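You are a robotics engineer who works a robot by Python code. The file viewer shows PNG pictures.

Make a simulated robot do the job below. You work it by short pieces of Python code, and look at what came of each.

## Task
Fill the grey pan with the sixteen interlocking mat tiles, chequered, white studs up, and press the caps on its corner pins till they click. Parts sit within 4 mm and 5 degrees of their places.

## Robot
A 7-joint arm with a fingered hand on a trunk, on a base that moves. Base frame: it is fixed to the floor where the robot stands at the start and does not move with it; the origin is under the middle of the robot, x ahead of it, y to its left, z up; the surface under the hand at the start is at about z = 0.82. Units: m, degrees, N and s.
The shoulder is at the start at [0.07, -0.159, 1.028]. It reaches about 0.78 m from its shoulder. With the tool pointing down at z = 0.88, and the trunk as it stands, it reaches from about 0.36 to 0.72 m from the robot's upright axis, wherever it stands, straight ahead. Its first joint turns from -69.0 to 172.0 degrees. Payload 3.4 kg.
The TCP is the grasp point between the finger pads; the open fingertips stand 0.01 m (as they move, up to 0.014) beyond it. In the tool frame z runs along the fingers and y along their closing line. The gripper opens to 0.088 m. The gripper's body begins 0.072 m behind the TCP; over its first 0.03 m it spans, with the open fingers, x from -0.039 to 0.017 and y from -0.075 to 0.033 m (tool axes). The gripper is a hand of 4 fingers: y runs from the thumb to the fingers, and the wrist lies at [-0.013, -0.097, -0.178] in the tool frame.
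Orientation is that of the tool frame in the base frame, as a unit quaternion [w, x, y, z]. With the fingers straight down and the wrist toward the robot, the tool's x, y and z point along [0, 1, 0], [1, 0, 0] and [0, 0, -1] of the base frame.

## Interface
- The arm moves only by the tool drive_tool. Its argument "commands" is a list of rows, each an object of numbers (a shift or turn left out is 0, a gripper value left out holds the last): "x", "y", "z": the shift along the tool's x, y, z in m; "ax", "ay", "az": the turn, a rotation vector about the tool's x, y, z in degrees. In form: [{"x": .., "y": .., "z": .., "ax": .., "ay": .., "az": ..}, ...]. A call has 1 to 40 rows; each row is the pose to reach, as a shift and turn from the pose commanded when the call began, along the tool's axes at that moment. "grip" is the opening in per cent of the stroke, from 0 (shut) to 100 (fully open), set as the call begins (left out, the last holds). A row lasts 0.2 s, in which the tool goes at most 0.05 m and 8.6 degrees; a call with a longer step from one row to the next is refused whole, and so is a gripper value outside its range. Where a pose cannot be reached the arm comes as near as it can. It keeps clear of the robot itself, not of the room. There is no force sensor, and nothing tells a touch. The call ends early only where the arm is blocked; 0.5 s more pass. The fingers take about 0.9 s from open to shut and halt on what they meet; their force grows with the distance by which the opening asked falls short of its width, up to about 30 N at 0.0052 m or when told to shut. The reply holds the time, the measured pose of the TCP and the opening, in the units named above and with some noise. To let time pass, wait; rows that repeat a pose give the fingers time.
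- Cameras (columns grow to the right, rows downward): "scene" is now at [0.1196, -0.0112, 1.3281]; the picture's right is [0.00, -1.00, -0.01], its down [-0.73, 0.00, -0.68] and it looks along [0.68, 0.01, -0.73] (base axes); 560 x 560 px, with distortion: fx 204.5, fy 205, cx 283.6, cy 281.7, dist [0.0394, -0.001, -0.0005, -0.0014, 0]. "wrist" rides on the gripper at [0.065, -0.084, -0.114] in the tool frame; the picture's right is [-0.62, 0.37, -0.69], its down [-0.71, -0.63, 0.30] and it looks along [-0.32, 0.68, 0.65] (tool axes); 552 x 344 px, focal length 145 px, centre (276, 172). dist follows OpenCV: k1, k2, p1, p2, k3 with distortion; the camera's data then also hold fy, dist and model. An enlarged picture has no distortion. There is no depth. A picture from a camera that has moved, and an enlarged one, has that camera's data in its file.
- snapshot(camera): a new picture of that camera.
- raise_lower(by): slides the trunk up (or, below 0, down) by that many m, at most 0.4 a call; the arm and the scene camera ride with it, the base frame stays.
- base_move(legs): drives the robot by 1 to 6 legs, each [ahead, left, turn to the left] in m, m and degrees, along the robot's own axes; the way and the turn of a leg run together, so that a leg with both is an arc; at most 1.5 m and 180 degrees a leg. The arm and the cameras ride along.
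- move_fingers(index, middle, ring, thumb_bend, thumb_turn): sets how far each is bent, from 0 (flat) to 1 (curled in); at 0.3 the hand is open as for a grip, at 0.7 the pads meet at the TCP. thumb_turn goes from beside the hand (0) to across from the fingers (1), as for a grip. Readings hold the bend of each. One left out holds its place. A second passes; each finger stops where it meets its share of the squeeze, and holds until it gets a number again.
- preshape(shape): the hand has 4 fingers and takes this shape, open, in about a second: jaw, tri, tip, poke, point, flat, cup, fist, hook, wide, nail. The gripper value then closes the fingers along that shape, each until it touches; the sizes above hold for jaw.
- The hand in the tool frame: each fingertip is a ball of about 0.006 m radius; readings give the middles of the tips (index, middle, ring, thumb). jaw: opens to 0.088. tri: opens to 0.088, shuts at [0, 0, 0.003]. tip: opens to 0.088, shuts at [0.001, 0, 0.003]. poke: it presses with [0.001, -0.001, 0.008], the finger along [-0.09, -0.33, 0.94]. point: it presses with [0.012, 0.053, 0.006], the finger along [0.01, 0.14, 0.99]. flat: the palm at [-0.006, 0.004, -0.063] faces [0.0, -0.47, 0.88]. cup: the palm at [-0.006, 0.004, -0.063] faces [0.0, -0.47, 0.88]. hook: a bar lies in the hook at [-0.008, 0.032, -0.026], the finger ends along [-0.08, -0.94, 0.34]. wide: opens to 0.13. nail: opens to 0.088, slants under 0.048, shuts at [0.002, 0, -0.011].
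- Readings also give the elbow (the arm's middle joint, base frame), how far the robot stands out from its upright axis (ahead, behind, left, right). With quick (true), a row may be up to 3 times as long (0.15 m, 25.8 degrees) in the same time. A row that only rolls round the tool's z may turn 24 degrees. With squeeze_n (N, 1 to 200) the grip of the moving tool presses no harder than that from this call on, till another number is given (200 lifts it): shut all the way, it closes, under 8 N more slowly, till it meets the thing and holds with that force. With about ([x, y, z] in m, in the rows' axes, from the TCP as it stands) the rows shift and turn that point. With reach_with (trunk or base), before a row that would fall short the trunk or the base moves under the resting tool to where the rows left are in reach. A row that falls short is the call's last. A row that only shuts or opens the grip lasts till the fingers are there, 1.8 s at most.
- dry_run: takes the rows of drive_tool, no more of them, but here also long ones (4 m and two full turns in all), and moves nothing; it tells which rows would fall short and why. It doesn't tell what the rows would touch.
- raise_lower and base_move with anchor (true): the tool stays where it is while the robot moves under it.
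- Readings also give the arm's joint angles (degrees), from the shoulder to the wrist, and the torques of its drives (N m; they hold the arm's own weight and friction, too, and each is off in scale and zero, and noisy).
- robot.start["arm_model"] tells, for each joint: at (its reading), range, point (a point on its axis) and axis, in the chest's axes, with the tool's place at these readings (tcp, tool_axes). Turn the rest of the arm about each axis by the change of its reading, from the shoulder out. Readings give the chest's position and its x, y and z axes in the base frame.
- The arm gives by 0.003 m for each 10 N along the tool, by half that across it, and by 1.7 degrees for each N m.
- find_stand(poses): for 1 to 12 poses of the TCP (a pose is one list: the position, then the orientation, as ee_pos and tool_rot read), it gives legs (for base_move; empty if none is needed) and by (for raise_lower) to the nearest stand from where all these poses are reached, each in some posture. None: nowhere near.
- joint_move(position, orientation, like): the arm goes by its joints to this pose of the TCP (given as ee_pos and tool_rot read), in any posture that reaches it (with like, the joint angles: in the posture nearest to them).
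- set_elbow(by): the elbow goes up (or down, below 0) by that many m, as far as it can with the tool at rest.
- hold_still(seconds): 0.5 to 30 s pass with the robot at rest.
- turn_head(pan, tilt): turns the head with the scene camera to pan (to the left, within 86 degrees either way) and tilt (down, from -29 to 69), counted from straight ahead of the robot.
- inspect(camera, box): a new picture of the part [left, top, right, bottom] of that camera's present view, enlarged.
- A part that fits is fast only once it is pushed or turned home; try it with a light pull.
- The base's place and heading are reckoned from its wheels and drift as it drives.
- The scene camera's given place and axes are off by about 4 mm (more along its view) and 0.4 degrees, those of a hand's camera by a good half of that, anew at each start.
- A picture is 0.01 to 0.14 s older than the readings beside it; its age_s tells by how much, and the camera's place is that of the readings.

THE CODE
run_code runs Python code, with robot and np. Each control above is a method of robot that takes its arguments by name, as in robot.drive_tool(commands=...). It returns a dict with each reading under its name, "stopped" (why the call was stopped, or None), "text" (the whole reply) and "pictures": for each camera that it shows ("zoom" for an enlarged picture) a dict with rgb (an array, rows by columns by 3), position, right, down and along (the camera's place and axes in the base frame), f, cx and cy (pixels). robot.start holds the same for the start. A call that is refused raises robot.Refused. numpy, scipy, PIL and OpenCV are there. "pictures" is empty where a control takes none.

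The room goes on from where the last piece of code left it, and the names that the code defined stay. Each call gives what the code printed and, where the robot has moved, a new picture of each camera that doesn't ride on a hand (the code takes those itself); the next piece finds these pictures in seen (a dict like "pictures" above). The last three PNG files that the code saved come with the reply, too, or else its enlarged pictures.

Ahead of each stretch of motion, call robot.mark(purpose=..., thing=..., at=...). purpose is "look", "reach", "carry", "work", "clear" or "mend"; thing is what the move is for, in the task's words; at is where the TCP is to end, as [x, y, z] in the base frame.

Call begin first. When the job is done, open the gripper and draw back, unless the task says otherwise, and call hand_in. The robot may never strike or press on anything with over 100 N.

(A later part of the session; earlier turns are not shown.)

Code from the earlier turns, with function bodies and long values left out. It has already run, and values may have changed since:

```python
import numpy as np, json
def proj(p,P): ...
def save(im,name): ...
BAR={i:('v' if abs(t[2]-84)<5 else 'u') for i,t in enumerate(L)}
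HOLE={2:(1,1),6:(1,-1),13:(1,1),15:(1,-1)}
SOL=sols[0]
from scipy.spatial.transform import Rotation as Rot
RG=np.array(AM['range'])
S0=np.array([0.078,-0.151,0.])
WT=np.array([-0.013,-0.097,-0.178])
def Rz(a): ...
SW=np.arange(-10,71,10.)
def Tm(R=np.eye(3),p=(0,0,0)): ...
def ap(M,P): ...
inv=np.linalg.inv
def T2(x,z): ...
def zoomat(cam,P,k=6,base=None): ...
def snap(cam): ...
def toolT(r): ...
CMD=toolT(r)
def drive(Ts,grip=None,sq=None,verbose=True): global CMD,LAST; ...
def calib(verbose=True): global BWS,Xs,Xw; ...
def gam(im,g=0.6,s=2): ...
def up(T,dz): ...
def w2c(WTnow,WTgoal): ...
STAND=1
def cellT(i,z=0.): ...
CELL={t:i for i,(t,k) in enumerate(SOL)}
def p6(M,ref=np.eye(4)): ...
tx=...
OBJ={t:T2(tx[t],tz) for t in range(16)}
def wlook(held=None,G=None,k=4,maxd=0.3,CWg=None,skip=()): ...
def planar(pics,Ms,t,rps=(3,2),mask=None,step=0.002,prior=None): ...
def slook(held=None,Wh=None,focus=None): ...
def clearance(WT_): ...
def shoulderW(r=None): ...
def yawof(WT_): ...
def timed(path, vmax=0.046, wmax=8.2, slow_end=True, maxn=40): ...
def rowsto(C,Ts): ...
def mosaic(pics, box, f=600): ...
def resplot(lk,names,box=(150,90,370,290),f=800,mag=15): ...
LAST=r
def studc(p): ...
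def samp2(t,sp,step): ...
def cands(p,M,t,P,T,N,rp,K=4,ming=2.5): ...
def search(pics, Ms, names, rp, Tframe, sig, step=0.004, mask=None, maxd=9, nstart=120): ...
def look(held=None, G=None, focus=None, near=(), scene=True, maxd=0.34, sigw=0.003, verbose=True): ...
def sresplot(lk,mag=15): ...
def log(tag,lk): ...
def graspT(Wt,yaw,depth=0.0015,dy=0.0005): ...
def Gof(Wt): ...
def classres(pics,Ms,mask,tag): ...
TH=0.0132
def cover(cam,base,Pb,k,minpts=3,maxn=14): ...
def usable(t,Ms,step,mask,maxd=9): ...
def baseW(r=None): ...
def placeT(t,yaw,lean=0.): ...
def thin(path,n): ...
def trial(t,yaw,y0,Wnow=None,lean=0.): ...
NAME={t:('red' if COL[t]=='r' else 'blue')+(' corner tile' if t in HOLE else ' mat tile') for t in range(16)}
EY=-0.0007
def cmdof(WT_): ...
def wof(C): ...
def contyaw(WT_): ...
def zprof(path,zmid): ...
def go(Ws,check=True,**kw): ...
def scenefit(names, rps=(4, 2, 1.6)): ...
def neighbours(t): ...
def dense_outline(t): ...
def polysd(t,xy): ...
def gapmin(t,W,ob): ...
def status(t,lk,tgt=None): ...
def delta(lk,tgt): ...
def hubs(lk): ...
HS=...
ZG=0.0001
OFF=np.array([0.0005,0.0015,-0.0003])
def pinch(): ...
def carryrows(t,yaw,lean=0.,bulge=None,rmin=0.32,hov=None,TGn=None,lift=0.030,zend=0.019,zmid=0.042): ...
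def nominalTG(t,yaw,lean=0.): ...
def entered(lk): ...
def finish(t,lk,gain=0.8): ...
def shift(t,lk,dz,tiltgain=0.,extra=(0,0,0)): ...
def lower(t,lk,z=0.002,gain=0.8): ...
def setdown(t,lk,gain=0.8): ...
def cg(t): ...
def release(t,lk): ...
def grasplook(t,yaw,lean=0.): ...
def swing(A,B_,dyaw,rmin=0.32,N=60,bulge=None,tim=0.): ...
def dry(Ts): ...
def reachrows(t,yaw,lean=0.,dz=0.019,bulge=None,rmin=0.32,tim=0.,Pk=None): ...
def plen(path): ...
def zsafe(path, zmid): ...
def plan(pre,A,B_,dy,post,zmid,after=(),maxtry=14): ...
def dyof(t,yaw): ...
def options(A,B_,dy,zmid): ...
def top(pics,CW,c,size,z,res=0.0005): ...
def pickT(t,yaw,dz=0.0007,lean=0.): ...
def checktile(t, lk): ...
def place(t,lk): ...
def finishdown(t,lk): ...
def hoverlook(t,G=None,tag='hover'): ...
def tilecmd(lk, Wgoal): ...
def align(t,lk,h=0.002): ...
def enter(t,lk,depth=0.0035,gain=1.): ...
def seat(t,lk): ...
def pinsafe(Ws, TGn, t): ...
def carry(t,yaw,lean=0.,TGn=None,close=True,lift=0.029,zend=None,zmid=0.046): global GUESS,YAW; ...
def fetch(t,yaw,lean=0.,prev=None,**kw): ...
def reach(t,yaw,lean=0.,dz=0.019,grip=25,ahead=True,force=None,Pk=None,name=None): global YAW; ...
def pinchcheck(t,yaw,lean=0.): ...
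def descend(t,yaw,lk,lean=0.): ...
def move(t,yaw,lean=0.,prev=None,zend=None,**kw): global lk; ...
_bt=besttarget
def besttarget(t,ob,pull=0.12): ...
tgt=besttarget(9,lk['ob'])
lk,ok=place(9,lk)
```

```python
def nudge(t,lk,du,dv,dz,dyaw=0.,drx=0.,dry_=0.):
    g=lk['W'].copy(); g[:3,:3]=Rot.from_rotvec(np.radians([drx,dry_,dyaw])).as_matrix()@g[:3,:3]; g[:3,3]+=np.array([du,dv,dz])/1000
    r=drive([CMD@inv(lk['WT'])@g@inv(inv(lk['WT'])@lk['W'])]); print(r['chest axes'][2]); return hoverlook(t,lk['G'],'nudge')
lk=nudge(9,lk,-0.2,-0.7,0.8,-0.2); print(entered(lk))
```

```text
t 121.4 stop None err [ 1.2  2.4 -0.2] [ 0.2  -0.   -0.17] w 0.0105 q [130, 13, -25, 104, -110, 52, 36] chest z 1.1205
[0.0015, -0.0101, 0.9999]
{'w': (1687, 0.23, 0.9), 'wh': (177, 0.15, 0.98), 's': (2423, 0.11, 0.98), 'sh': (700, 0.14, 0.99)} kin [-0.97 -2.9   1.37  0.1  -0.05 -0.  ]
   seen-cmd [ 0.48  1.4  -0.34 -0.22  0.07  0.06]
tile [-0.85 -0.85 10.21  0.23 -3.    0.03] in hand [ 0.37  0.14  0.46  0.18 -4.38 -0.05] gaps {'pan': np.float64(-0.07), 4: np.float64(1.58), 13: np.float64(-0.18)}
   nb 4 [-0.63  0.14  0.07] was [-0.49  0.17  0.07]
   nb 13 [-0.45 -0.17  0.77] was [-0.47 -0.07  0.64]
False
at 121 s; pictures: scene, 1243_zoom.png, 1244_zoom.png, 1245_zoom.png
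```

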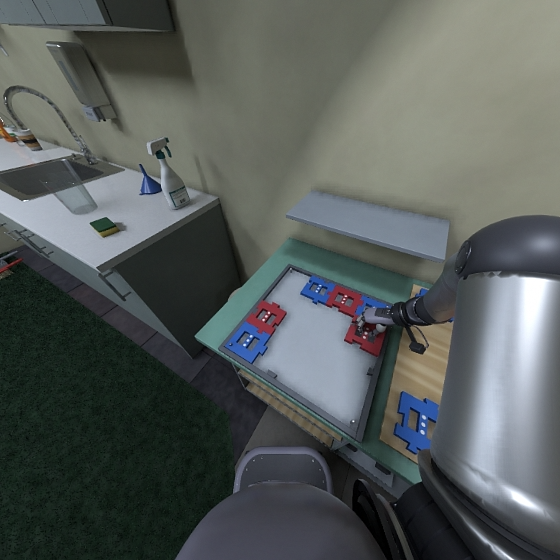

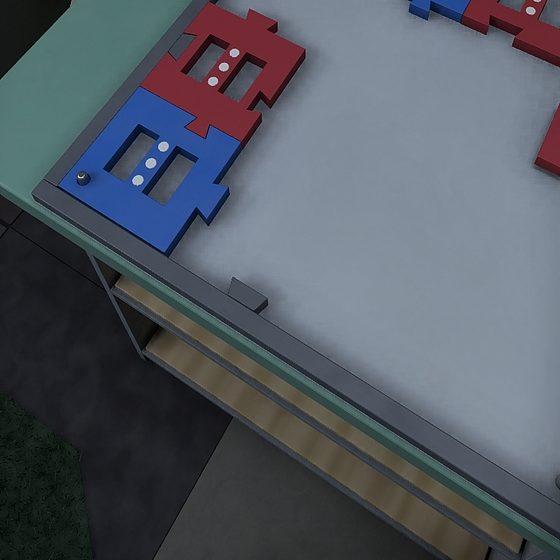

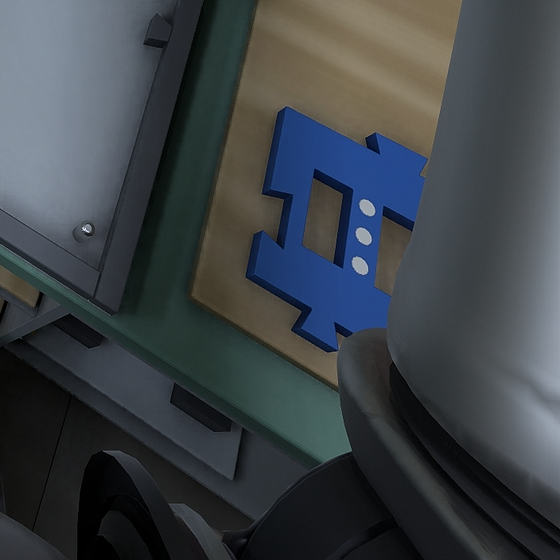

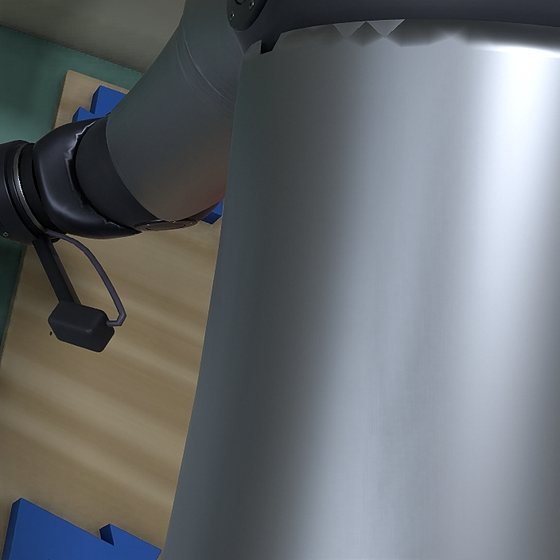

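```python
lk=nudge(9,lk,-0.3,0.1,0,0,0,2.0); print(entered(lk))
if entered(lk): lk,ok=finishdown(9,lk)
save(resplot(lk,list(lk['Ms']),box=(150,100,370,320),f=600,mag=0),'a.png')
```

```text
t 121.9 stop None err [ 1.4  2.3 -0.4] [ 0.07 -0.16 -0.06] w 0.0104 q [129, 13, -25, 102, -111, 54, 39] chest z 1.1205
[0.0017, -0.0101, 0.9999]
{'w': (1871, 0.17, 0.91), 'wh': (188, 0.11, 0.97), 's': (2395, 0.11, 0.98), 'sh': (709, 0.13, 0.98)} kin [-1.18 -2.23  1.38  0.02 -0.09 -0.11]
   seen-cmd [ 0.46  1.65 -0.57 -0.1  -0.14 -0.06]
tile [-1.12 -0.63 10.26  0.06 -0.64  0.04] in hand [ 0.34  0.01  0.17  0.48 -3.81 -0.17] gaps {'pan': np.float64(0.11), 4: np.float64(1.79), 13: np.float64(0.32)}
   nb 4 [-0.66  0.19  0.08] was [-0.49  0.17  0.07]
   nb 13 [-0.5   0.03  0.68] was [-0.47 -0.07  0.64]
True
t 122.7 stop None err [ 2.1  0.4 -0.9] [ 0.19 -0.42 -0.08] w 0.0104 q [127, 14, -24, 101, -111, 53, 39] chest z 1.1212
[0.0009, -0.0103, 0.9999]
{'w': (1292, 0.2, 0.9), 'wh': (194, 0.12, 0.99), 's': (2434, 0.11, 0.98), 'sh': (605, 0.13, 0.98)} kin [-0.81 -1.95  0.38  0.07 -0.08 -0.06]
   seen-cmd [ 0.3   1.2   0.93 -0.24 -0.3   0.  ]
tile [-0.53 -0.42  1.17 -0.03 -1.58  0.13] in hand [ 0.45 -0.06  0.16  0.42 -5.18 -0.24] gaps {'pan': np.float64(0.21), 4: np.float64(1.26), 13: np.float64(-0.1)}
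   nb 4 [-0.64  0.25  0.08] was [-0.49  0.17  0.07]
   nb 13 [-0.49  0.06  0.68] was [-0.47 -0.07  0.64]
t 124.1 stop None err [1.3 0.6 0.5] [ 0.19 -0.42  0.03] w 0.0195 q [127, 14, -24, 101, -111, 53, 39] chest z 1.1211
at 124 s; pictures: scene, a.png
```

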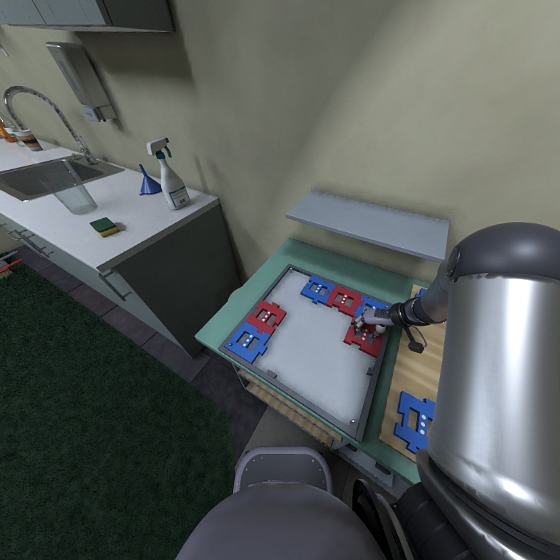

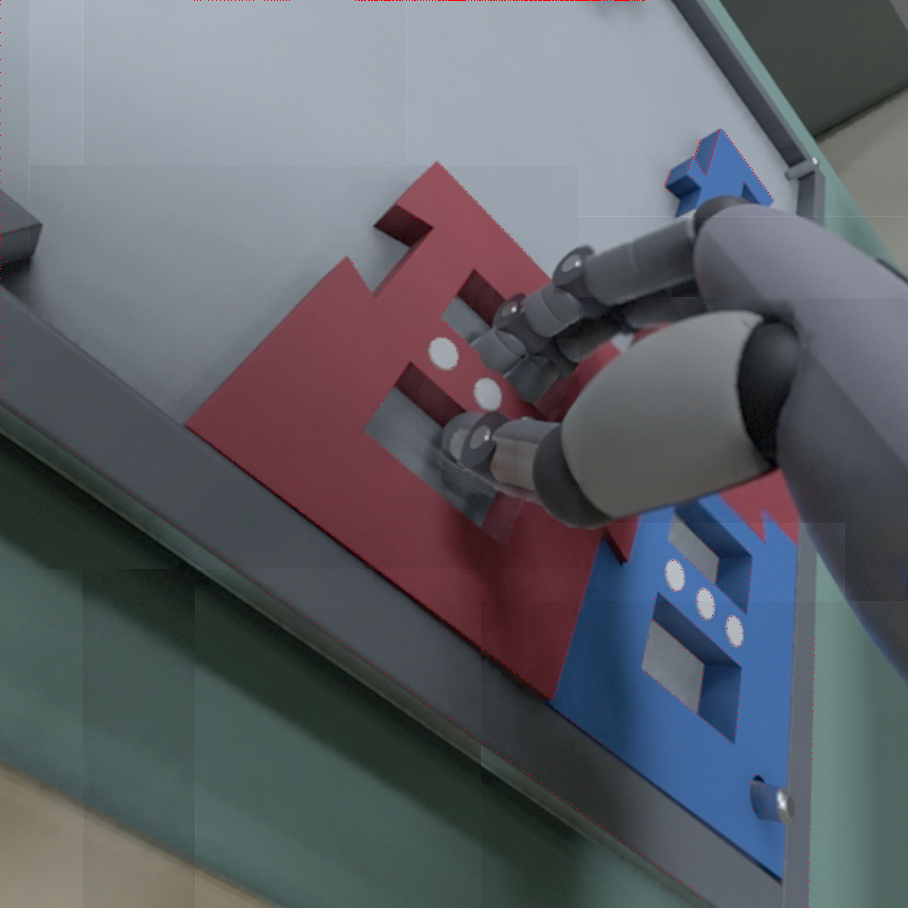

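```python
lk=look(9,lk['G'],near=neighbours(9),maxd=0.4); status(9,lk); print(LAST['chest axes'][2])
```

```text
{'w': (1298, 0.25, 0.89), 'wh': (181, 0.1, 0.99), 's': (2541, 0.11, 0.98), 'sh': (785, 0.12, 0.98)} kin [-1.12 -1.84  0.25  0.15 -0.08  0.02]
tile [-0.12 -0.51 -0.38  0.05 -0.06  0.21] in hand [ 0.66  0.89  1.14  0.39 -3.68 -0.3 ] gaps {'pan': np.float64(0.07), 4: np.float64(1.21), 13: np.float64(-0.13)}
   nb 4 [-0.62  0.17  0.06] was [-0.64  0.25  0.08]
   nb 13 [-0.44 -0.09  0.77] was [-0.49  0.06  0.68]
[0.0012, -0.0106, 0.9999]
at 124 s; pictures: 1304_zoom.png, 1305_zoom.png, 1306_zoom.png
```

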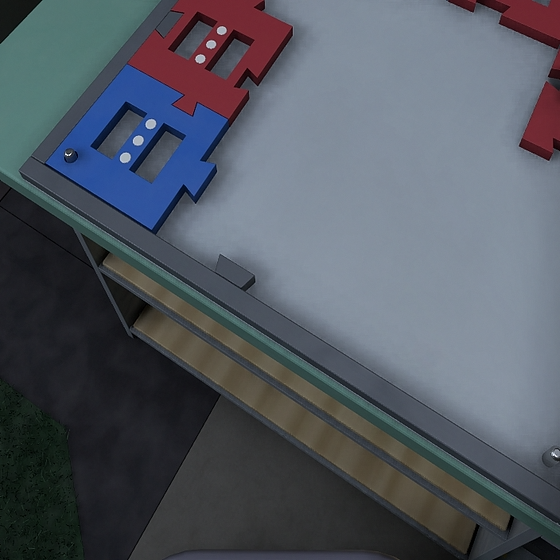

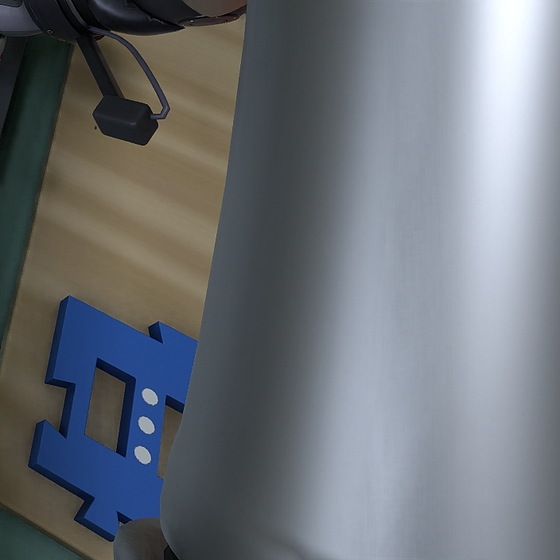

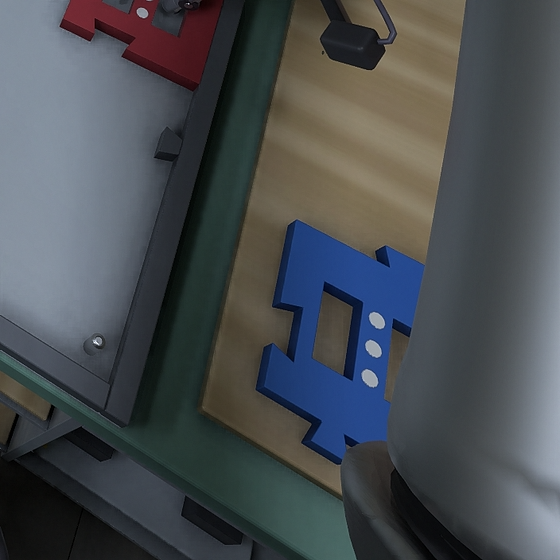

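```python
W=lk['W']; OBJ[9]=T2([W[0,3],W[1,3],np.arctan2(W[1,0],W[0,0])],0)
for t,yaw,ln in [(5,90,0),(5,-90,0),(10,-90,0),(10,90,0),(11,0,0),(12,-90,0),(12,90,0),(15,0,-5)]: trial(t,yaw,90,lean=ln)
lk=move(5,90,0,prev=[9,13])
```

```text
5 90 clear [0.058 0.196 0.237] every row is in reach
5 -90 clear [0.03  0.14  0.322] every row is in reach
10 -90 clear [0.086 0.206 0.191] would fall short: row 33, 34 (row 33: the arm would meet the robot's body; short by 0.011 m and 0.0 degrees; another posture of the arm reaches the last pose; with reach_with the robot looks for a place from which the rows are in reach)
10 90 clear [0.086 0.283 0.106] would fall short: row 32, 33 (row 32: joint 4 at its end (1 is at the shoulder); short by 0.039 m and 0.0 degrees; another posture of the arm reaches the last pose; with reach_with the robot looks for a place from which the rows are in reach)
11 0 clear [0.086 0.258 0.059] would fall short: row 33, 34 (row 33: the arm would meet the robot's body; short by 0.039 m and 3.0 degrees; another posture of the arm reaches the last pose; with reach_with the robot looks for a place from which the rows are in reach)
12 -90 clear [0.086 0.259 0.453] would fall short: row 15, 16, 17, 18, 19, 20 (row 15: joint 4 at its end (1 is at the shoulder); short by 0.01 m and 3.0 degrees; another posture of the arm reaches the last pose; with reach_with the robot looks for a place from which the rows are in reach)
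12 90 clear [0.086 0.231 0.368] would fall short: row 27 (row 27: the arm would meet the robot's body; short by 0.008 m and 5.0 degrees; another posture of the arm reaches the last pose; with reach_with the robot looks for a place from which the rows are in reach)
15 0 clear [0.012 0.207 0.069] every row is in reach
path bulge 0 timing 0 rows 12 clear [0.082 0.196 0.237]
t 127.7 stop None err [ 2.   2.4 -0.7] [-0.21  0.36 -0.19] w 0.0196 q [102, 54, -34, 31, -126, 93, 48] chest z 1.1209
9 (1, 3) [-0.25 -0.63  0.22] (300, 0.16, 1.0)
13 (0, 3) [-0.39 -0.07  0.64] (135, 0.11, 1.0)
{'w': (962, 0.27, 0.87)} kin [-1.83 -1.77  0.28  0.08 -0.07  0.05]
   seen-cmd [0.82 1.78 0.08 0.17 0.44 0.15]
hover error [0.32 0.98 0.38 0.17 0.44 0.15]
tile 5 [-0.03 -0.02  0.03] (421, 0.12, 1.0) 336
t 128.9 stop None err [1.4 2.5 1.1] [-0.42  0.11 -0.46] w 0.0197 q [98, 55, -32, 30, -124, 92, 47] chest z 1.121
[0.0011, -0.0107, 0.9999]
t 130.8 stop None err [2.6 1.4 0.9] [-0.3   0.11 -0.35] w 0.0097 q [98, 55, -31, 29, -124, 92, 47] chest z 1.1209
[[0.0086, 0.0107, 0.0034], [-0.0074, 0.0108, 0.0035], [-0.0211, -0.005, -0.0536], [0.0002, -0.0119, 0.0018]] [0.0014, -0.0108, 0.9999]
{'w': (718, 0.29, 0.82), 'wh': (272, 0.14, 0.96)} kin [-0.98 -2.24  0.17  0.1   0.08 -0.09]
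in hand after pinch [-0.43  0.23  0.36  0.11  0.21 -0.21]
path bulge 0 timing 0 rows 17 clear [0.06  0.198 0.236]
over pins 0.0146
t 135.3 stop None err [ 2.5  2.  -1.2] [ 0.09 -0.25  0.06] w 0.0084 q [125, -7, -7, 90, -102, 40, 58] chest z 1.121
[[0.0082, 0.0113, 0.0041], [-0.0074, 0.0108, 0.0035], [-0.0208, -0.0043, -0.0553], [0.0002, -0.0119, 0.0018]] [0.0016, -0.0097, 1.0]
{'w': (1162, 0.21, 0.94), 'wh': (533, 0.2, 0.96), 's': (2969, 0.11, 0.98), 'sh': (903, 0.12, 0.97)} kin [-0.97 -1.31  0.27  0.16  0.02 -0.06]
   seen-cmd [ 1.33  1.78 -0.56 -0.05 -0.23 -0.2 ]
tile [ 1.16  1.02 17.19 -0.74 -0.51  1.36] in hand [-0.33  0.05  0.26  0.68 -0.29 -1.57] gaps {14: np.float64(1.55), 8: np.float64(-2.11), 4: np.float64(2.62)}
   nb 14 [0.38 0.43 0.02] was [0.44 0.44 0.05]
   nb 8 [-0.32 -0.07 -0.11] was [-0.21 -0.16 -0.09]
   nb 4 [-0.71  0.17  0.12] was [-0.64  0.25  0.08]
target [-0.29  0.13 -0.1 ] off [1.58 0.72 1.46] {14: np.float64(0.94), 8: np.float64(0.65), 4: np.float64(0.73)}
at 135 s; pictures: scene, a.png
```

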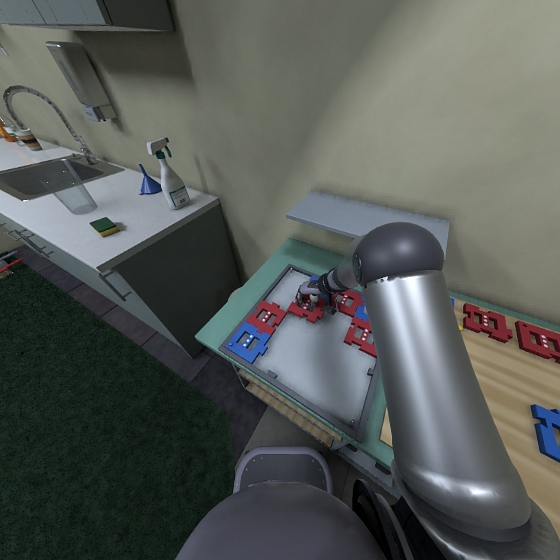

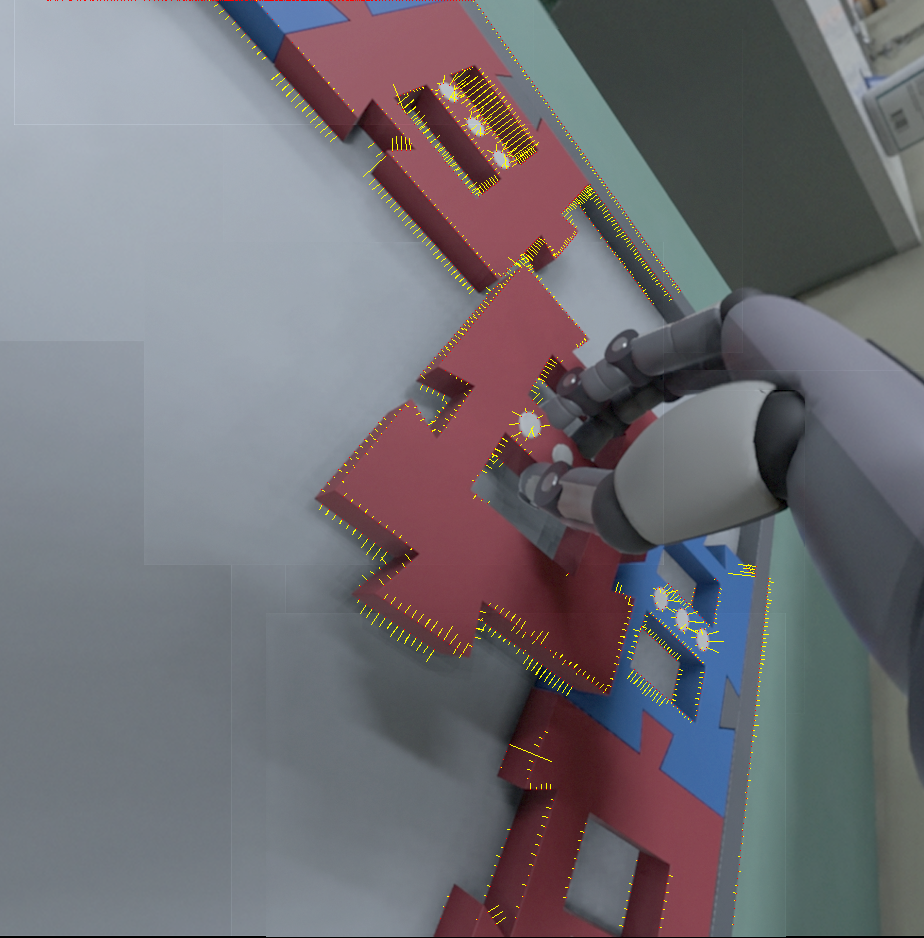

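```python
def after(t):
    global lk
    lk=look(t,lk['G'],near=neighbours(t),maxd=0.4); status(t,lk); W=lk['W']
    if abs(W[2,3])<0.0009: OBJ[t]=T2([W[0,3],W[1,3],np.arctan2(W[1,0],W[0,0])],0)
    else: print('NOT FLAT')
lk,ok=place(5,lk)
if ok: after(5)
save(resplot(lk,list(lk['Ms']),box=(150,100,370,320),f=500,mag=0),'a.png')
```

```text
target [-0.29  0.13 -0.1 ] off [1.58 0.72 1.46]
t 136.2 stop None err [ 1.4  1.5 -0.3] [0.06 0.07 0.2 ] w 0.0084 q [124, -6, -7, 91, -100, 40, 57] chest z 1.121
{'w': (1208, 0.22, 0.92), 'wh': (534, 0.21, 0.95), 's': (2956, 0.12, 0.99), 'sh': (896, 0.13, 0.97)} kin [-1.51 -1.91  1.03  0.09 -0.06 -0.04]
   seen-cmd [ 1.16  1.3  -0.85  0.02  0.05 -0.25]
tile [-0.53 -0.31 14.93 -0.13  0.08 -0.39] in hand [-0.27  0.09  0.24  0.88 -0.49 -1.33] gaps {14: np.float64(1.19), 8: np.float64(-0.09), 4: np.float64(0.76)}
   nb 14 [0.39 0.45 0.04] was [0.44 0.44 0.05]
   nb 8 [-0.32 -0.07 -0.13] was [-0.21 -0.16 -0.09]
   nb 4 [-0.71  0.17  0.12] was [-0.64  0.25  0.08]
target [-0.3   0.14 -0.1 ] off [-0.25 -0.48 -0.29]
t 137.2 stop None err [ 2.   2.  -1.3] [0.11 0.03 0.01] w 0.0084 q [124, -6, -7, 91, -100, 40, 56] chest z 1.1211
[0.0013, -0.0095, 1.0]
{'w': (1143, 0.2, 0.92), 'wh': (407, 0.26, 0.92), 's': (2888, 0.12, 0.99), 'sh': (938, 0.13, 0.96)} kin [-0.29 -1.61  0.93  0.12 -0.05 -0.03]
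   seen-cmd [ 0.42  1.67 -0.89 -0.08 -0.04 -0.01]
tile [-1.56  0.57  9.87 -2.07 -4.55 -0.38] in hand [ 0.18  0.35 -0.09  2.81 -5.1  -0.87] gaps {14: np.float64(0.85), 8: np.float64(0.41), 4: np.float64(0.77)}
   nb 14 [0.38 0.47 0.03] was [0.44 0.44 0.05]
   nb 8 [-0.32 -0.05 -0.11] was [-0.21 -0.16 -0.09]
   nb 4 [-0.72  0.21  0.17] was [-0.64  0.25  0.08]
NOT ENTERED
at 137 s; pictures: scene, a.png
```

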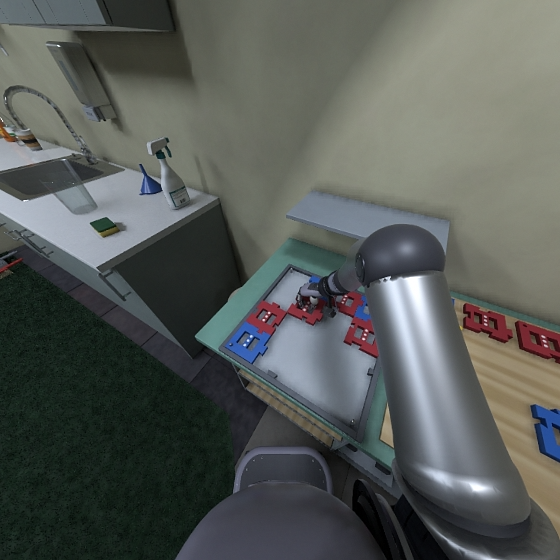

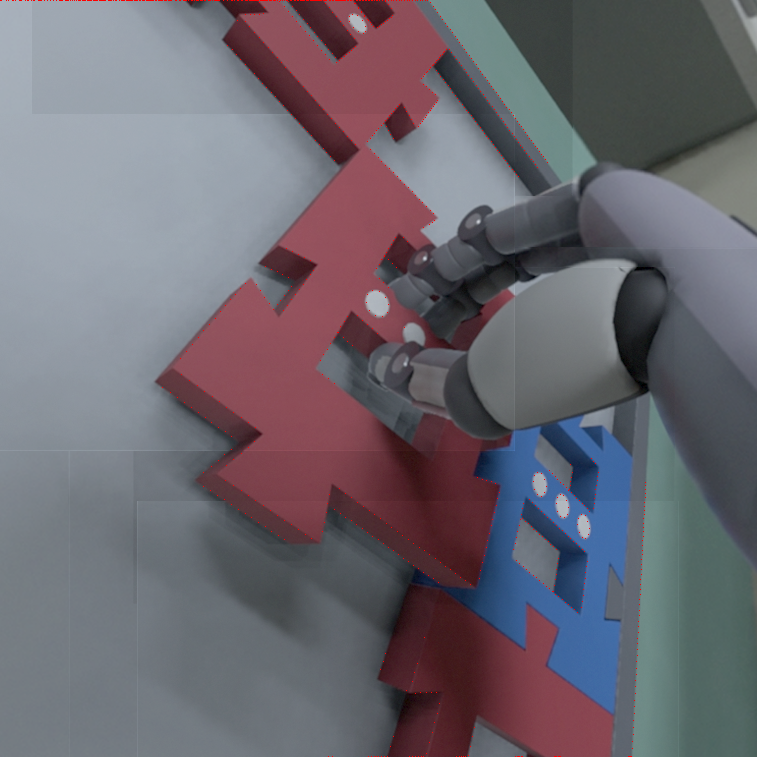

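```python
def relevel(t,lk,keep=0.25,z=0.0095,extra=(0,0,0)):
    tgt=besttarget(t,lk['ob']); e=p6(lk['W'],tgt); print('off',np.round(delta(lk,tgt),2))
    def mk(k,z):
        R=Rz(extra[2])@Rot.from_rotvec(np.radians([e[3]*k,e[4]*k,0])).as_matrix()@tgt[:3,:3]
        return Tm(R,np.array([tgt[0,3]+extra[0]/1000,tgt[1,3]+extra[1]/1000,z-TH])+R[:,2]*TH)
    rel=lambda g:CMD@inv(lk['WT'])@g@inv(inv(lk['WT'])@lk['W']); z0=lk['W'][2,3]
    r=drive([rel(mk(0.9,z0+0.0002)),rel(mk(keep,min(z,z0)))]); print(r['chest axes'][2]); return hoverlook(t,lk['G'],'relevel')
lk=relevel(5,lk); print(entered(lk))
if entered(lk):
    lk,ok=finishdown(5,lk)
    if ok: after(5)
save(resplot(lk,list(lk['Ms']),box=(150,100,370,320),f=500,mag=0),'a.png')
```

```text
off [-0.22 -0.04 -0.29]
t 138.1 stop None err [ 1.2  1.7 -1.1] [0.18 0.   0.07] w 0.0092 q [122, -4, -8, 88, -102, 44, 60] chest z 1.121
[0.0016, -0.0097, 1.0]
{'w': (1144, 0.19, 0.92), 'wh': (498, 0.24, 0.93), 's': (2970, 0.12, 0.98), 'sh': (901, 0.13, 0.98)} kin [-1.19 -1.92  0.29  0.03 -0.08 -0.04]
   seen-cmd [ 0.32  1.2  -1.43 -0.2   0.   -0.16]
tile [-0.64 -0.95  9.02  0.07  0.82  1.23] in hand [ 0.16 -0.37 -0.2   2.17 -3.15 -2.31] gaps {14: np.float64(3.14), 8: np.float64(-0.0), 4: np.float64(0.75)}
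   nb 14 [0.39 0.44 0.03] was [0.44 0.44 0.05]
   nb 8 [-0.32 -0.07 -0.24] was [-0.21 -0.16 -0.09]
   nb 4 [-0.7   0.19  0.12] was [-0.64  0.25  0.08]
True
t 139.0 stop None err [1.7 1.1 0. ] [ 0.14 -0.08 -0.02] w 0.0093 q [121, -4, -7, 88, -100, 41, 58] chest z 1.121
[0.0014, -0.0096, 1.0]
{'w': (1067, 0.2, 0.88), 'wh': (401, 0.15, 1.0), 's': (3003, 0.12, 0.98), 'sh': (862, 0.14, 0.97)} kin [-1.81 -2.23  0.94  0.11 -0.06 -0.08]
   seen-cmd [ 1.11  1.08 -0.9  -0.1  -0.03 -0.07]
tile [ 0.34 -0.19  0.2  -0.08 -0.06 -0.  ] in hand [ 0.14 -0.31 -0.19  2.26 -3.18 -2.34] gaps {14: np.float64(1.53), 8: np.float64(-0.13), 4: np.float64(0.37)}
   nb 14 [0.37 0.46 0.03] was [0.44 0.44 0.05]
   nb 8 [-0.28 -0.06 -0.22] was [-0.21 -0.16 -0.09]
   nb 4 [-0.71  0.22  0.12] was [-0.64  0.25  0.08]
t 140.3 stop None err [ 1.4  0.8 -0.1] [ 0.03 -0.07 -0.02] w 0.0208 q [121, -4, -7, 88, -100, 41, 58] chest z 1.121
{'w': (1083, 0.2, 0.89), 'wh': (415, 0.15, 0.99), 's': (3007, 0.12, 0.99), 'sh': (807, 0.12, 0.98)} kin [-1.9  -2.21  0.87  0.11 -0.06 -0.09]
tile [ 0.41 -0.14  0.2  -0.11 -0.16 -0.16] in hand [-0.3   0.06 -0.3   2.36 -3.33 -2.15] gaps {14: np.float64(1.49), 8: np.float64(-0.1), 4: np.float64(0.31)}
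   nb 14 [0.37 0.45 0.02] was [0.37 0.46 0.03]
   nb 8 [-0.27 -0.1  -0.26] was [-0.28 -0.06 -0.22]
   nb 4 [-0.74  0.22  0.15] was [-0.71  0.22  0.12]
at 140 s; pictures: scene, a.png
```

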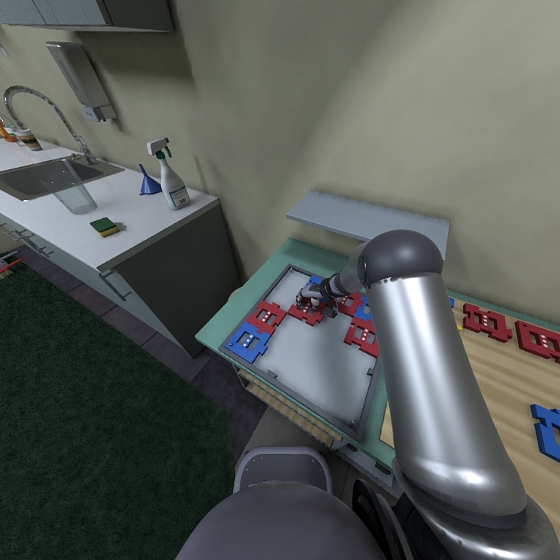

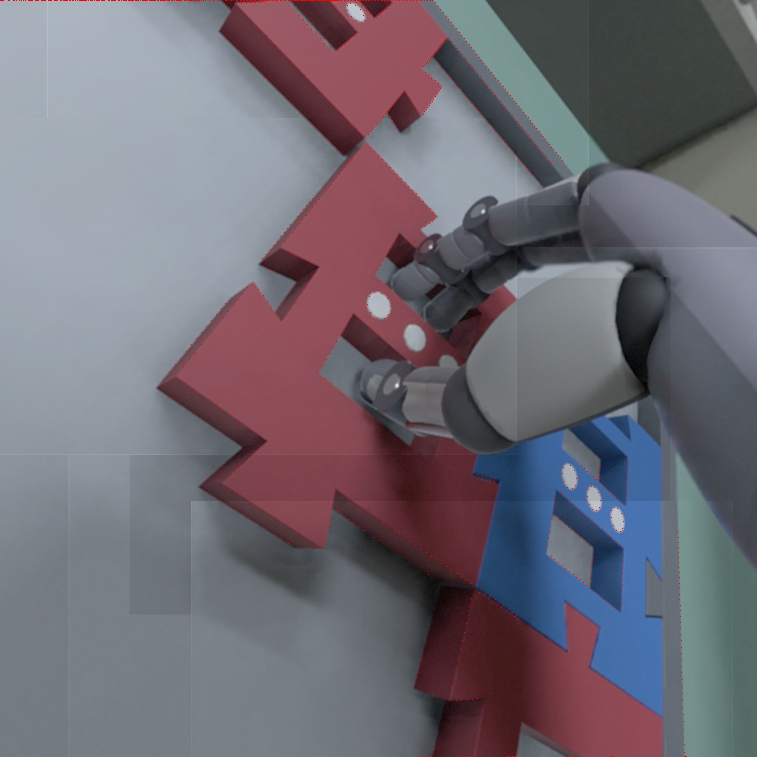

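```python
import inspect as _ins
print(WT,HS,OFF,EY,baseW(),BWS[STAND])
b=snap('scene'); save(gam(b['rgb'],0.8,2),'a.png')
```

```text
[-0.013 -0.097 -0.178] [[-0.013 -0.097 -0.178  0.038]
 [-0.011 -0.055 -0.125  0.038]
 [-0.01  -0.02  -0.085  0.036]
 [-0.01   0.02  -0.055  0.03 ]
 [ 0.068 -0.088 -0.119  0.023]
 [ 0.045 -0.1   -0.14   0.015]] [ 0.0005  0.0015 -0.0003] -0.0007 (np.float64(-0.4657249569112565), np.float64(-0.14895744220893958), np.float64(30.439638568882977)) [[ 0.99444934  0.10521647  0.          0.75471265]
 [-0.10521647  0.99444934 -0.          0.12442869]
 [-0.          0.          1.          0.83795091]
 [ 0.          0.          0.          1.        ]]
at 140 s; pictures: a.png
```

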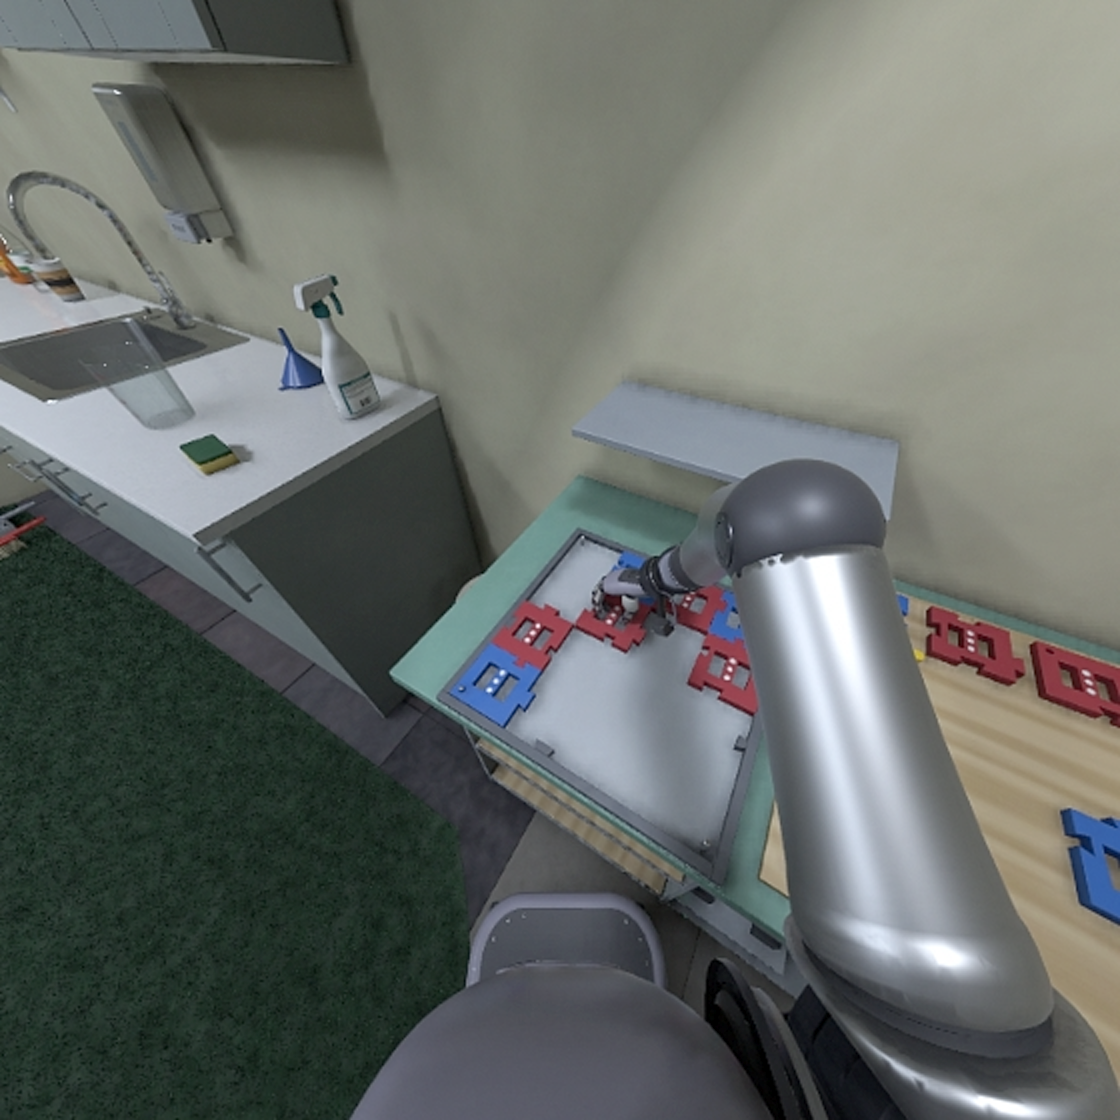

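```python
REM=[15,0,7,12,1,3,11,10,2]
for t in REM: print(t,NAME[t],'cell',divmod(CELL[t],4),'k',SOL[CELL[t]][1],'at',np.round(tx[t],3),'bar',BAR[t],'hole',t in HOLE)
print(RG,SW[[0,-1]],S0)
trial(15,0,90,lean=-5); trial(15,0,90,lean=-4)
trial(11,0,90); trial(11,180,90); trial(10,90,90); trial(10,-90,90); trial(12,-90,90); trial(12,90,90); trial(0,180,90); trial(0,0,90)
```

```text
15 red corner tile cell (0, 0) k 3 at [-0.111 -0.715  0.   ] bar v hole True
0 blue mat tile cell (1, 0) k 1 at [ 0.283 -0.322  0.   ] bar v hole False
7 blue mat tile cell (1, 2) k 2 at [ 0.152 -0.715  0.   ] bar u hole False
12 blue mat tile cell (2, 1) k 2 at [-0.111 -0.322  0.   ] bar u hole False
1 red mat tile cell (2, 2) k 2 at [ 0.283 -0.453  0.   ] bar u hole False
3 blue mat tile cell (2, 3) k 3 at [ 0.283 -0.715  0.   ] bar v hole False
11 red mat tile cell (3, 1) k 1 at [ 0.021 -0.715  0.   ] bar v hole False
10 blue mat tile cell (3, 2) k 0 at [ 0.021 -0.584  0.   ] bar u hole False
2 red corner tile cell (3, 3) k 2 at [ 0.283 -0.584  0.   ] bar u hole True
[[ -66.  170.]
 [ -23.  147.]
 [-147.  147.]
 [   2.  144.]
 [-164.  164.]
 [-115.  115.]
 [-172.  172.]] [-10.  70.] [ 0.078 -0.151  0.   ]
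15 0 clear [0.012 0.207 0.069] every row is in reach
15 0 clear [0.009 0.206 0.068] every row is in reach
11 0 clear [0.096 0.258 0.059] would fall short: row 29, 33, 34 (row 29: the arm would meet the robot's body; short by 0.058 m and 6.0 degrees; another posture of the arm reaches the last pose; with reach_with the robot looks for a place from which the rows are in reach)
11 180 clear [0.081 0.242 0.019] would fall short: row 15, 16, 17, 18, 19, 20 (row 15: the arm is stretched; short by 0.037 m and 4.0 degrees; another posture of the arm reaches the last pose; with reach_with the robot looks for a place from which the rows are in reach)
10 90 clear [0.096 0.294 0.106] would fall short: row 32, 33 (row 32: joint 4 at its end (1 is at the shoulder); short by 0.039 m and 0.0 degrees; another posture of the arm reaches the last pose; with reach_with the robot looks for a place from which the rows are in reach)
10 -90 clear [0.091 0.209 0.191] would fall short: row 33, 34 (row 33: the arm would meet the robot's body; short by 0.008 m and 0.0 degrees; another posture of the arm reaches the last pose; with reach_with the robot looks for a place from which the rows are in reach)
12 -90 clear [0.096 0.262 0.453] would fall short: row 16, 17, 18, 19, 20 (row 16: joint 4 at its end (1 is at the shoulder); short by 0.039 m and 12.0 degrees; another posture of the arm reaches the last pose; with reach_with the robot looks for a place from which the rows are in reach)
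12 90 clear [0.096 0.231 0.368] would fall short: row 27 (row 27: the arm would meet the robot's body; short by 0.007 m and 5.0 degrees; another posture of the arm reaches the last pose; with reach_with the robot looks for a place from which the rows are in reach)
0 180 clear [-0.038 -0.02   0.416] would fall short: row 10, 11, 12, 13, 14, 15, 16, 17, 18, 19, 20, 21, 22, 23, 24 (row 10: the arm is stretched; short by 0.007 m and 1.0 degrees; another posture of the arm reaches the last pose; with reach_with the robot looks for a place from which the rows 
0 0 clear [-0.002  0.065  0.456] would fall short: row 23, 24, 25, 26, 27, 28, 29, 30, 31, 32, 33, 34 (row 23: joint 7 at its end (1 is at the shoulder); short by 0.033 m and 6.0 degrees; no clear posture reaches the last pose from here; it does with the base 0.1 m ahead and 0.0 to the left a
at 140 s; pictures: scene
```

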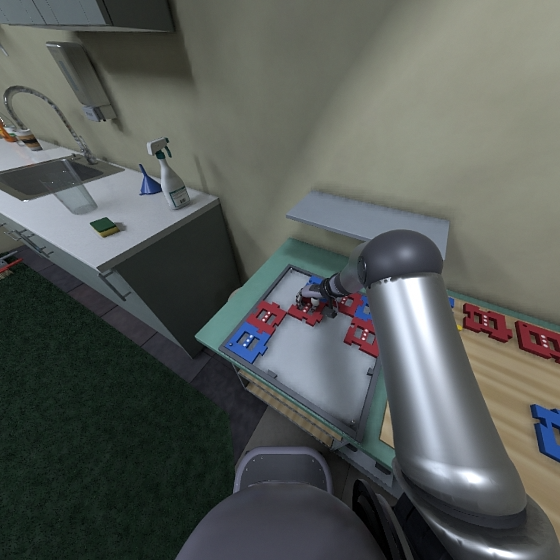

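```python
for lean in (-3,-4,-5,-6,-7):
    Pl=cellT(CELL[15])@inv(nominalTG(15,0,lean))
    print(lean,[np.round(clearance(up(Pl,z))[0],4) for z in (0,TH+0.004,TH+0.016,TH+0.0185)])
b=snap('scene'); z=zoomat('scene',ap(BWS[STAND],OBJ[15][:3,3]),4,b); save(gam(z['rgb'],0.8,1),'a.png')
print(proj(b,ap(BWS[STAND],OBJ[15][:3,3])))
```

```text
-3 [np.float64(0.0193), np.float64(0.0102), np.float64(0.0068), np.float64(0.0065)]
-4 [np.float64(0.0217), np.float64(0.0131), np.float64(0.0099), np.float64(0.0096)]
-5 [np.float64(0.0242), np.float64(0.016), np.float64(0.013), np.float64(0.0127)]
-6 [np.float64(0.0268), np.float64(0.019), np.float64(0.0161), np.float64(0.0158)]
-7 [np.float64(0.0295), np.float64(0.0219), np.float64(0.0192), np.float64(0.0189)]
(array([744.00264675, 610.70467677]), np.float64(0.34265516742153884))
at 140 s; pictures: a.png
```

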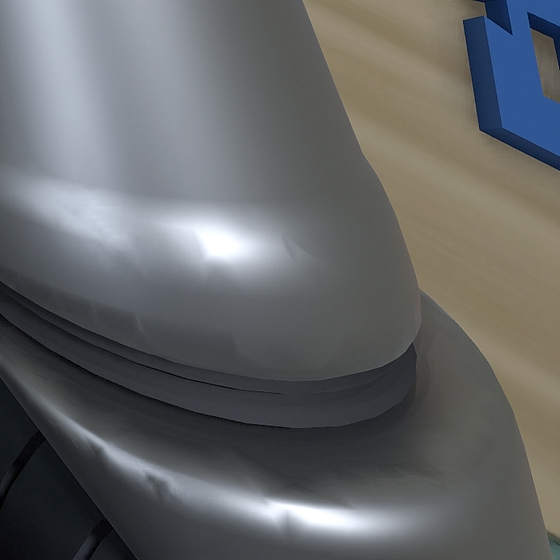

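```python
lk=move(15,0,-5,prev=[5])
```

```text
path bulge 0.06 timing 0 rows 22 clear [0.096 0.285 0.069]
t 145.9 stop None err [2.5 2.6 0.4] [-0.2  -0.1  -0.27] w 0.021 q [148, 65, -104, 82, -83, 70, 50] chest z 1.1214
5 (1, 1) [ 0.42 -0.06 -0.13] (341, 0.11, 1.0)
{'w': (1363, 0.26, 0.94)} kin [-2.49 -0.9  -0.33 -0.11 -0.01  0.04]
   seen-cmd [-0.88  2.41  0.69 -0.07 -0.09  0.21]
hover error [-0.68  0.91  0.99 -0.07 -0.09  0.21]
tile 15 [ 0.01 -0.04 -0.05] (444, 0.18, 0.99) 371
t 147.1 stop None err [2.5 1.6 2.2] [-0.19 -0.09  0.17] w 0.021 q [148, 68, -102, 81, -82, 68, 49] chest z 1.1214
[0.0006, -0.0112, 0.9999]
t 148.6 stop None err [ 1.8  3.  -0.1] [-0.27 -0.01  0.18] w 0.0098 q [148, 68, -102, 80, -82, 68, 49] chest z 1.1213
[[0.0076, 0.0102, 0.0041], [-0.0087, 0.0116, 0.0026], [-0.0205, -0.0061, -0.0518], [-0.0006, -0.0121, 0.002]] [0.0008, -0.0114, 0.9999]
{'w': (1113, 0.27, 0.89), 'wh': (354, 0.19, 0.97)} kin [-1.4  -0.36  0.29 -0.04 -0.11  0.06]
in hand after pinch [ 0.43 -0.06  0.38 -0.06 -0.24 -0.35]
path bulge 0.03 timing 0 rows 25 clear [0.012 0.207 0.068]
over pins 0.0075
t 154.1 stop None err [-0.1  1.6  1.1] [-0.06  0.06  0.03] w 0.0098 q [95, -11, -28, 29, -111, 54, 97] chest z 1.1209
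[[0.0059, 0.0097, 0.003], [-0.0087, 0.0116, 0.0026], [-0.0214, -0.004, -0.0549], [-0.0005, -0.0122, 0.0019]] [0.0017, -0.0092, 1.0]
{'w': (970, 0.21, 0.91), 'wh': (604, 0.27, 0.86), 's': (2871, 0.09, 0.99), 'sh': (799, 0.13, 0.97)} kin [-0.87 -2.27  1.23  0.2  -0.2  -0.17]
   seen-cmd [-0.03  2.4   0.55  0.22 -0.02 -0.18]
tile [ 1.27  1.55 30.01 -0.95 -1.07  1.  ] in hand [-1.79 -0.04  0.18  1.06 -1.06 -1.28] gaps {'pan': np.float64(-1.62), 8: np.float64(-2.6), 5: np.float64(2.82)}
   nb 8 [-0.23 -0.13 -0.06] was [-0.28 -0.06 -0.22]
   nb 5 [ 0.45 -0.   -0.2 ] was [ 0.42 -0.06 -0.13]
target [-0.13 -0.14 -0.06] off [1.64 1.48 1.07] {'pan': np.float64(0.83), 8: np.float64(0.64), 5: np.float64(0.79)}
at 154 s; pictures: scene, a.png
```

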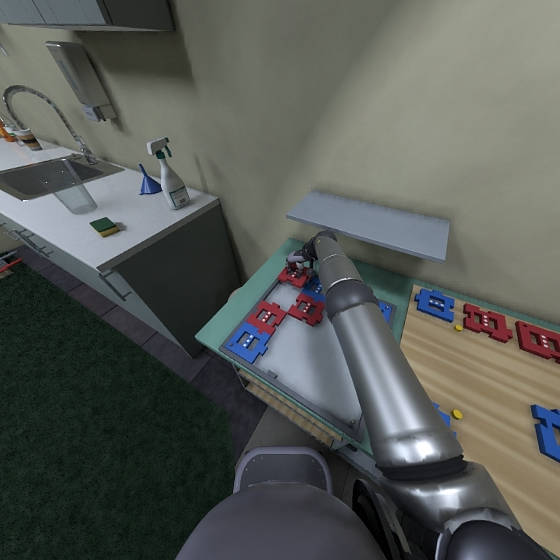

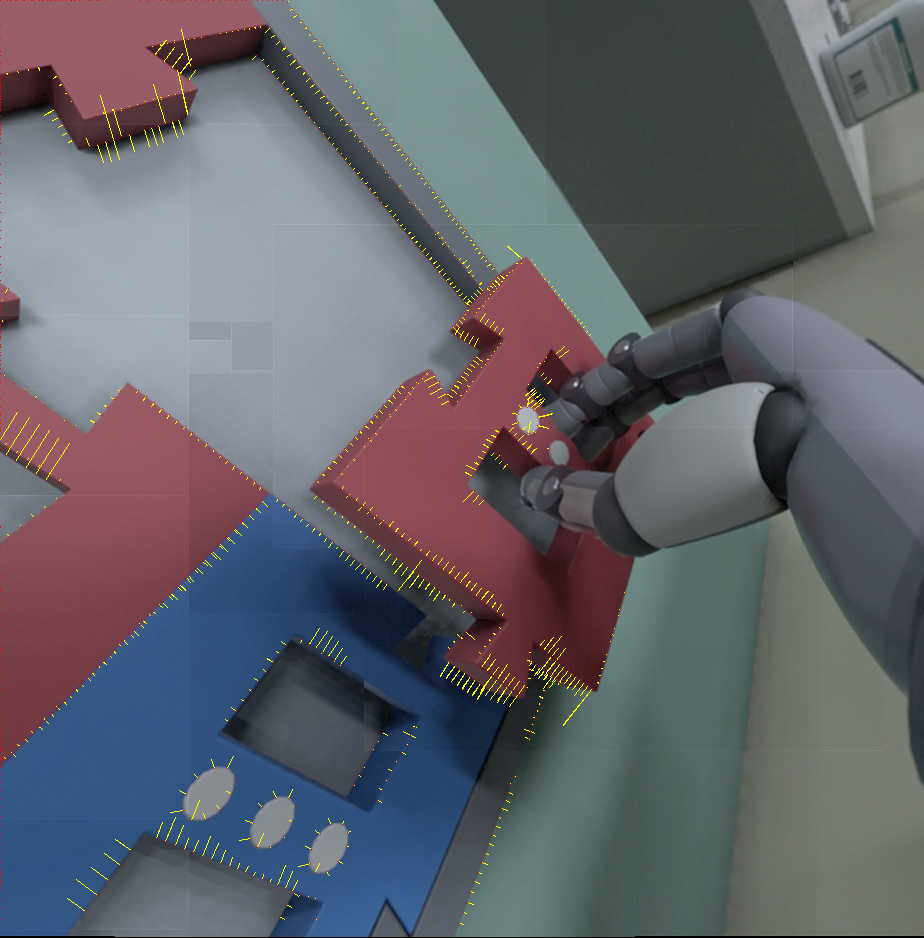

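```python
lk,ok=place(15,lk); print(ok); save(resplot(lk,list(lk['Ms']),box=(100,60,380,344),f=480,mag=15),'a.png')
```

```text
target [-0.13 -0.14 -0.06] off [1.64 1.48 1.07]
t 155.2 stop None err [-0.9  2.9 -0.7] [ 0.07 -0.17 -0.04] w 0.0098 q [94, -11, -28, 30, -110, 53, 96] chest z 1.1209
{'w': (972, 0.19, 0.9), 'wh': (341, 0.13, 0.95), 's': (2953, 0.09, 0.98), 'sh': (759, 0.13, 0.98)} kin [-0.16 -3.6   0.34  0.21 -0.15 -0.14]
   seen-cmd [-0.56  2.05  0.24  0.04 -0.17 -0.15]
tile [-0.63 -0.36 14.84 -0.04 -0.31  0.09] in hand [-1.81  0.09  0.24  0.91 -1.21 -1.38] gaps {'pan': np.float64(1.05), 8: np.float64(0.14), 5: np.float64(0.45)}
   nb 8 [-0.28 -0.08 -0.22] was [-0.28 -0.06 -0.22]
   nb 5 [ 0.41 -0.01 -0.22] was [ 0.42 -0.06 -0.13]
target [-0.08 -0.03 -0.05] off [-0.48 -0.34  0.14]
t 157.1 stop None err [ 0.4  3.1 -0.5] [ 0.29  0.14 -0.06] w 0.009 q [92, -10, -28, 26, -110, 53, 98] chest z 1.1209
[0.0021, -0.009, 1.0]
{'w': (895, 0.18, 0.88), 'wh': (315, 0.17, 0.97), 's': (2911, 0.09, 0.99), 'sh': (781, 0.13, 0.97)} kin [-0.72 -1.43  1.25  0.3  -0.09 -0.04]
   seen-cmd [ 0.26  2.   -1.17  0.02 -0.07 -0.17]
tile [-0.22  0.13  8.11 -0.61  0.1   0.53] in hand [-1.08  0.44  0.24  1.36 -1.15 -2.01] gaps {'pan': np.float64(0.3), 8: np.float64(0.08), 5: np.float64(0.54)}
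   nb 8 [-0.29 -0.05 -0.21] was [-0.28 -0.06 -0.22]
   nb 5 [ 0.4   0.   -0.22] was [ 0.42 -0.06 -0.13]
t 157.8 stop None err [ 1.1  3.6 -0.7] [-0.24 -0.06  0.02] w 0.0096 q [91, -10, -27, 27, -109, 52, 96] chest z 1.1209
[0.0017, -0.0095, 1.0]
{'w': (765, 0.15, 0.92), 'wh': (251, 0.27, 0.86), 's': (2930, 0.1, 0.99), 'sh': (613, 0.14, 0.96)} kin [ 0.2  -1.17  0.82  0.12 -0.21 -0.07]
   seen-cmd [-0.2   1.86 -0.71  0.3  -0.19 -0.11]
tile [-0.44 -0.69 -0.12  0.19 -0.07 -0.05] in hand [-0.86  0.03 -0.11  1.4  -1.13 -1.98] gaps {'pan': np.float64(1.14), 8: np.float64(0.06), 5: np.float64(0.18)}
   nb 8 [-0.28 -0.07 -0.12] was [-0.28 -0.06 -0.22]
   nb 5 [ 0.4   0.07 -0.18] was [ 0.42 -0.06 -0.13]
t 159.3 stop None err [ 2.   2.3 -1.9] [-0.13 -0.18 -0.1 ] w 0.0203 q [91, -9, -28, 26, -109, 52, 96] chest z 1.1214
True
at 159 s; pictures: scene, a.png
```

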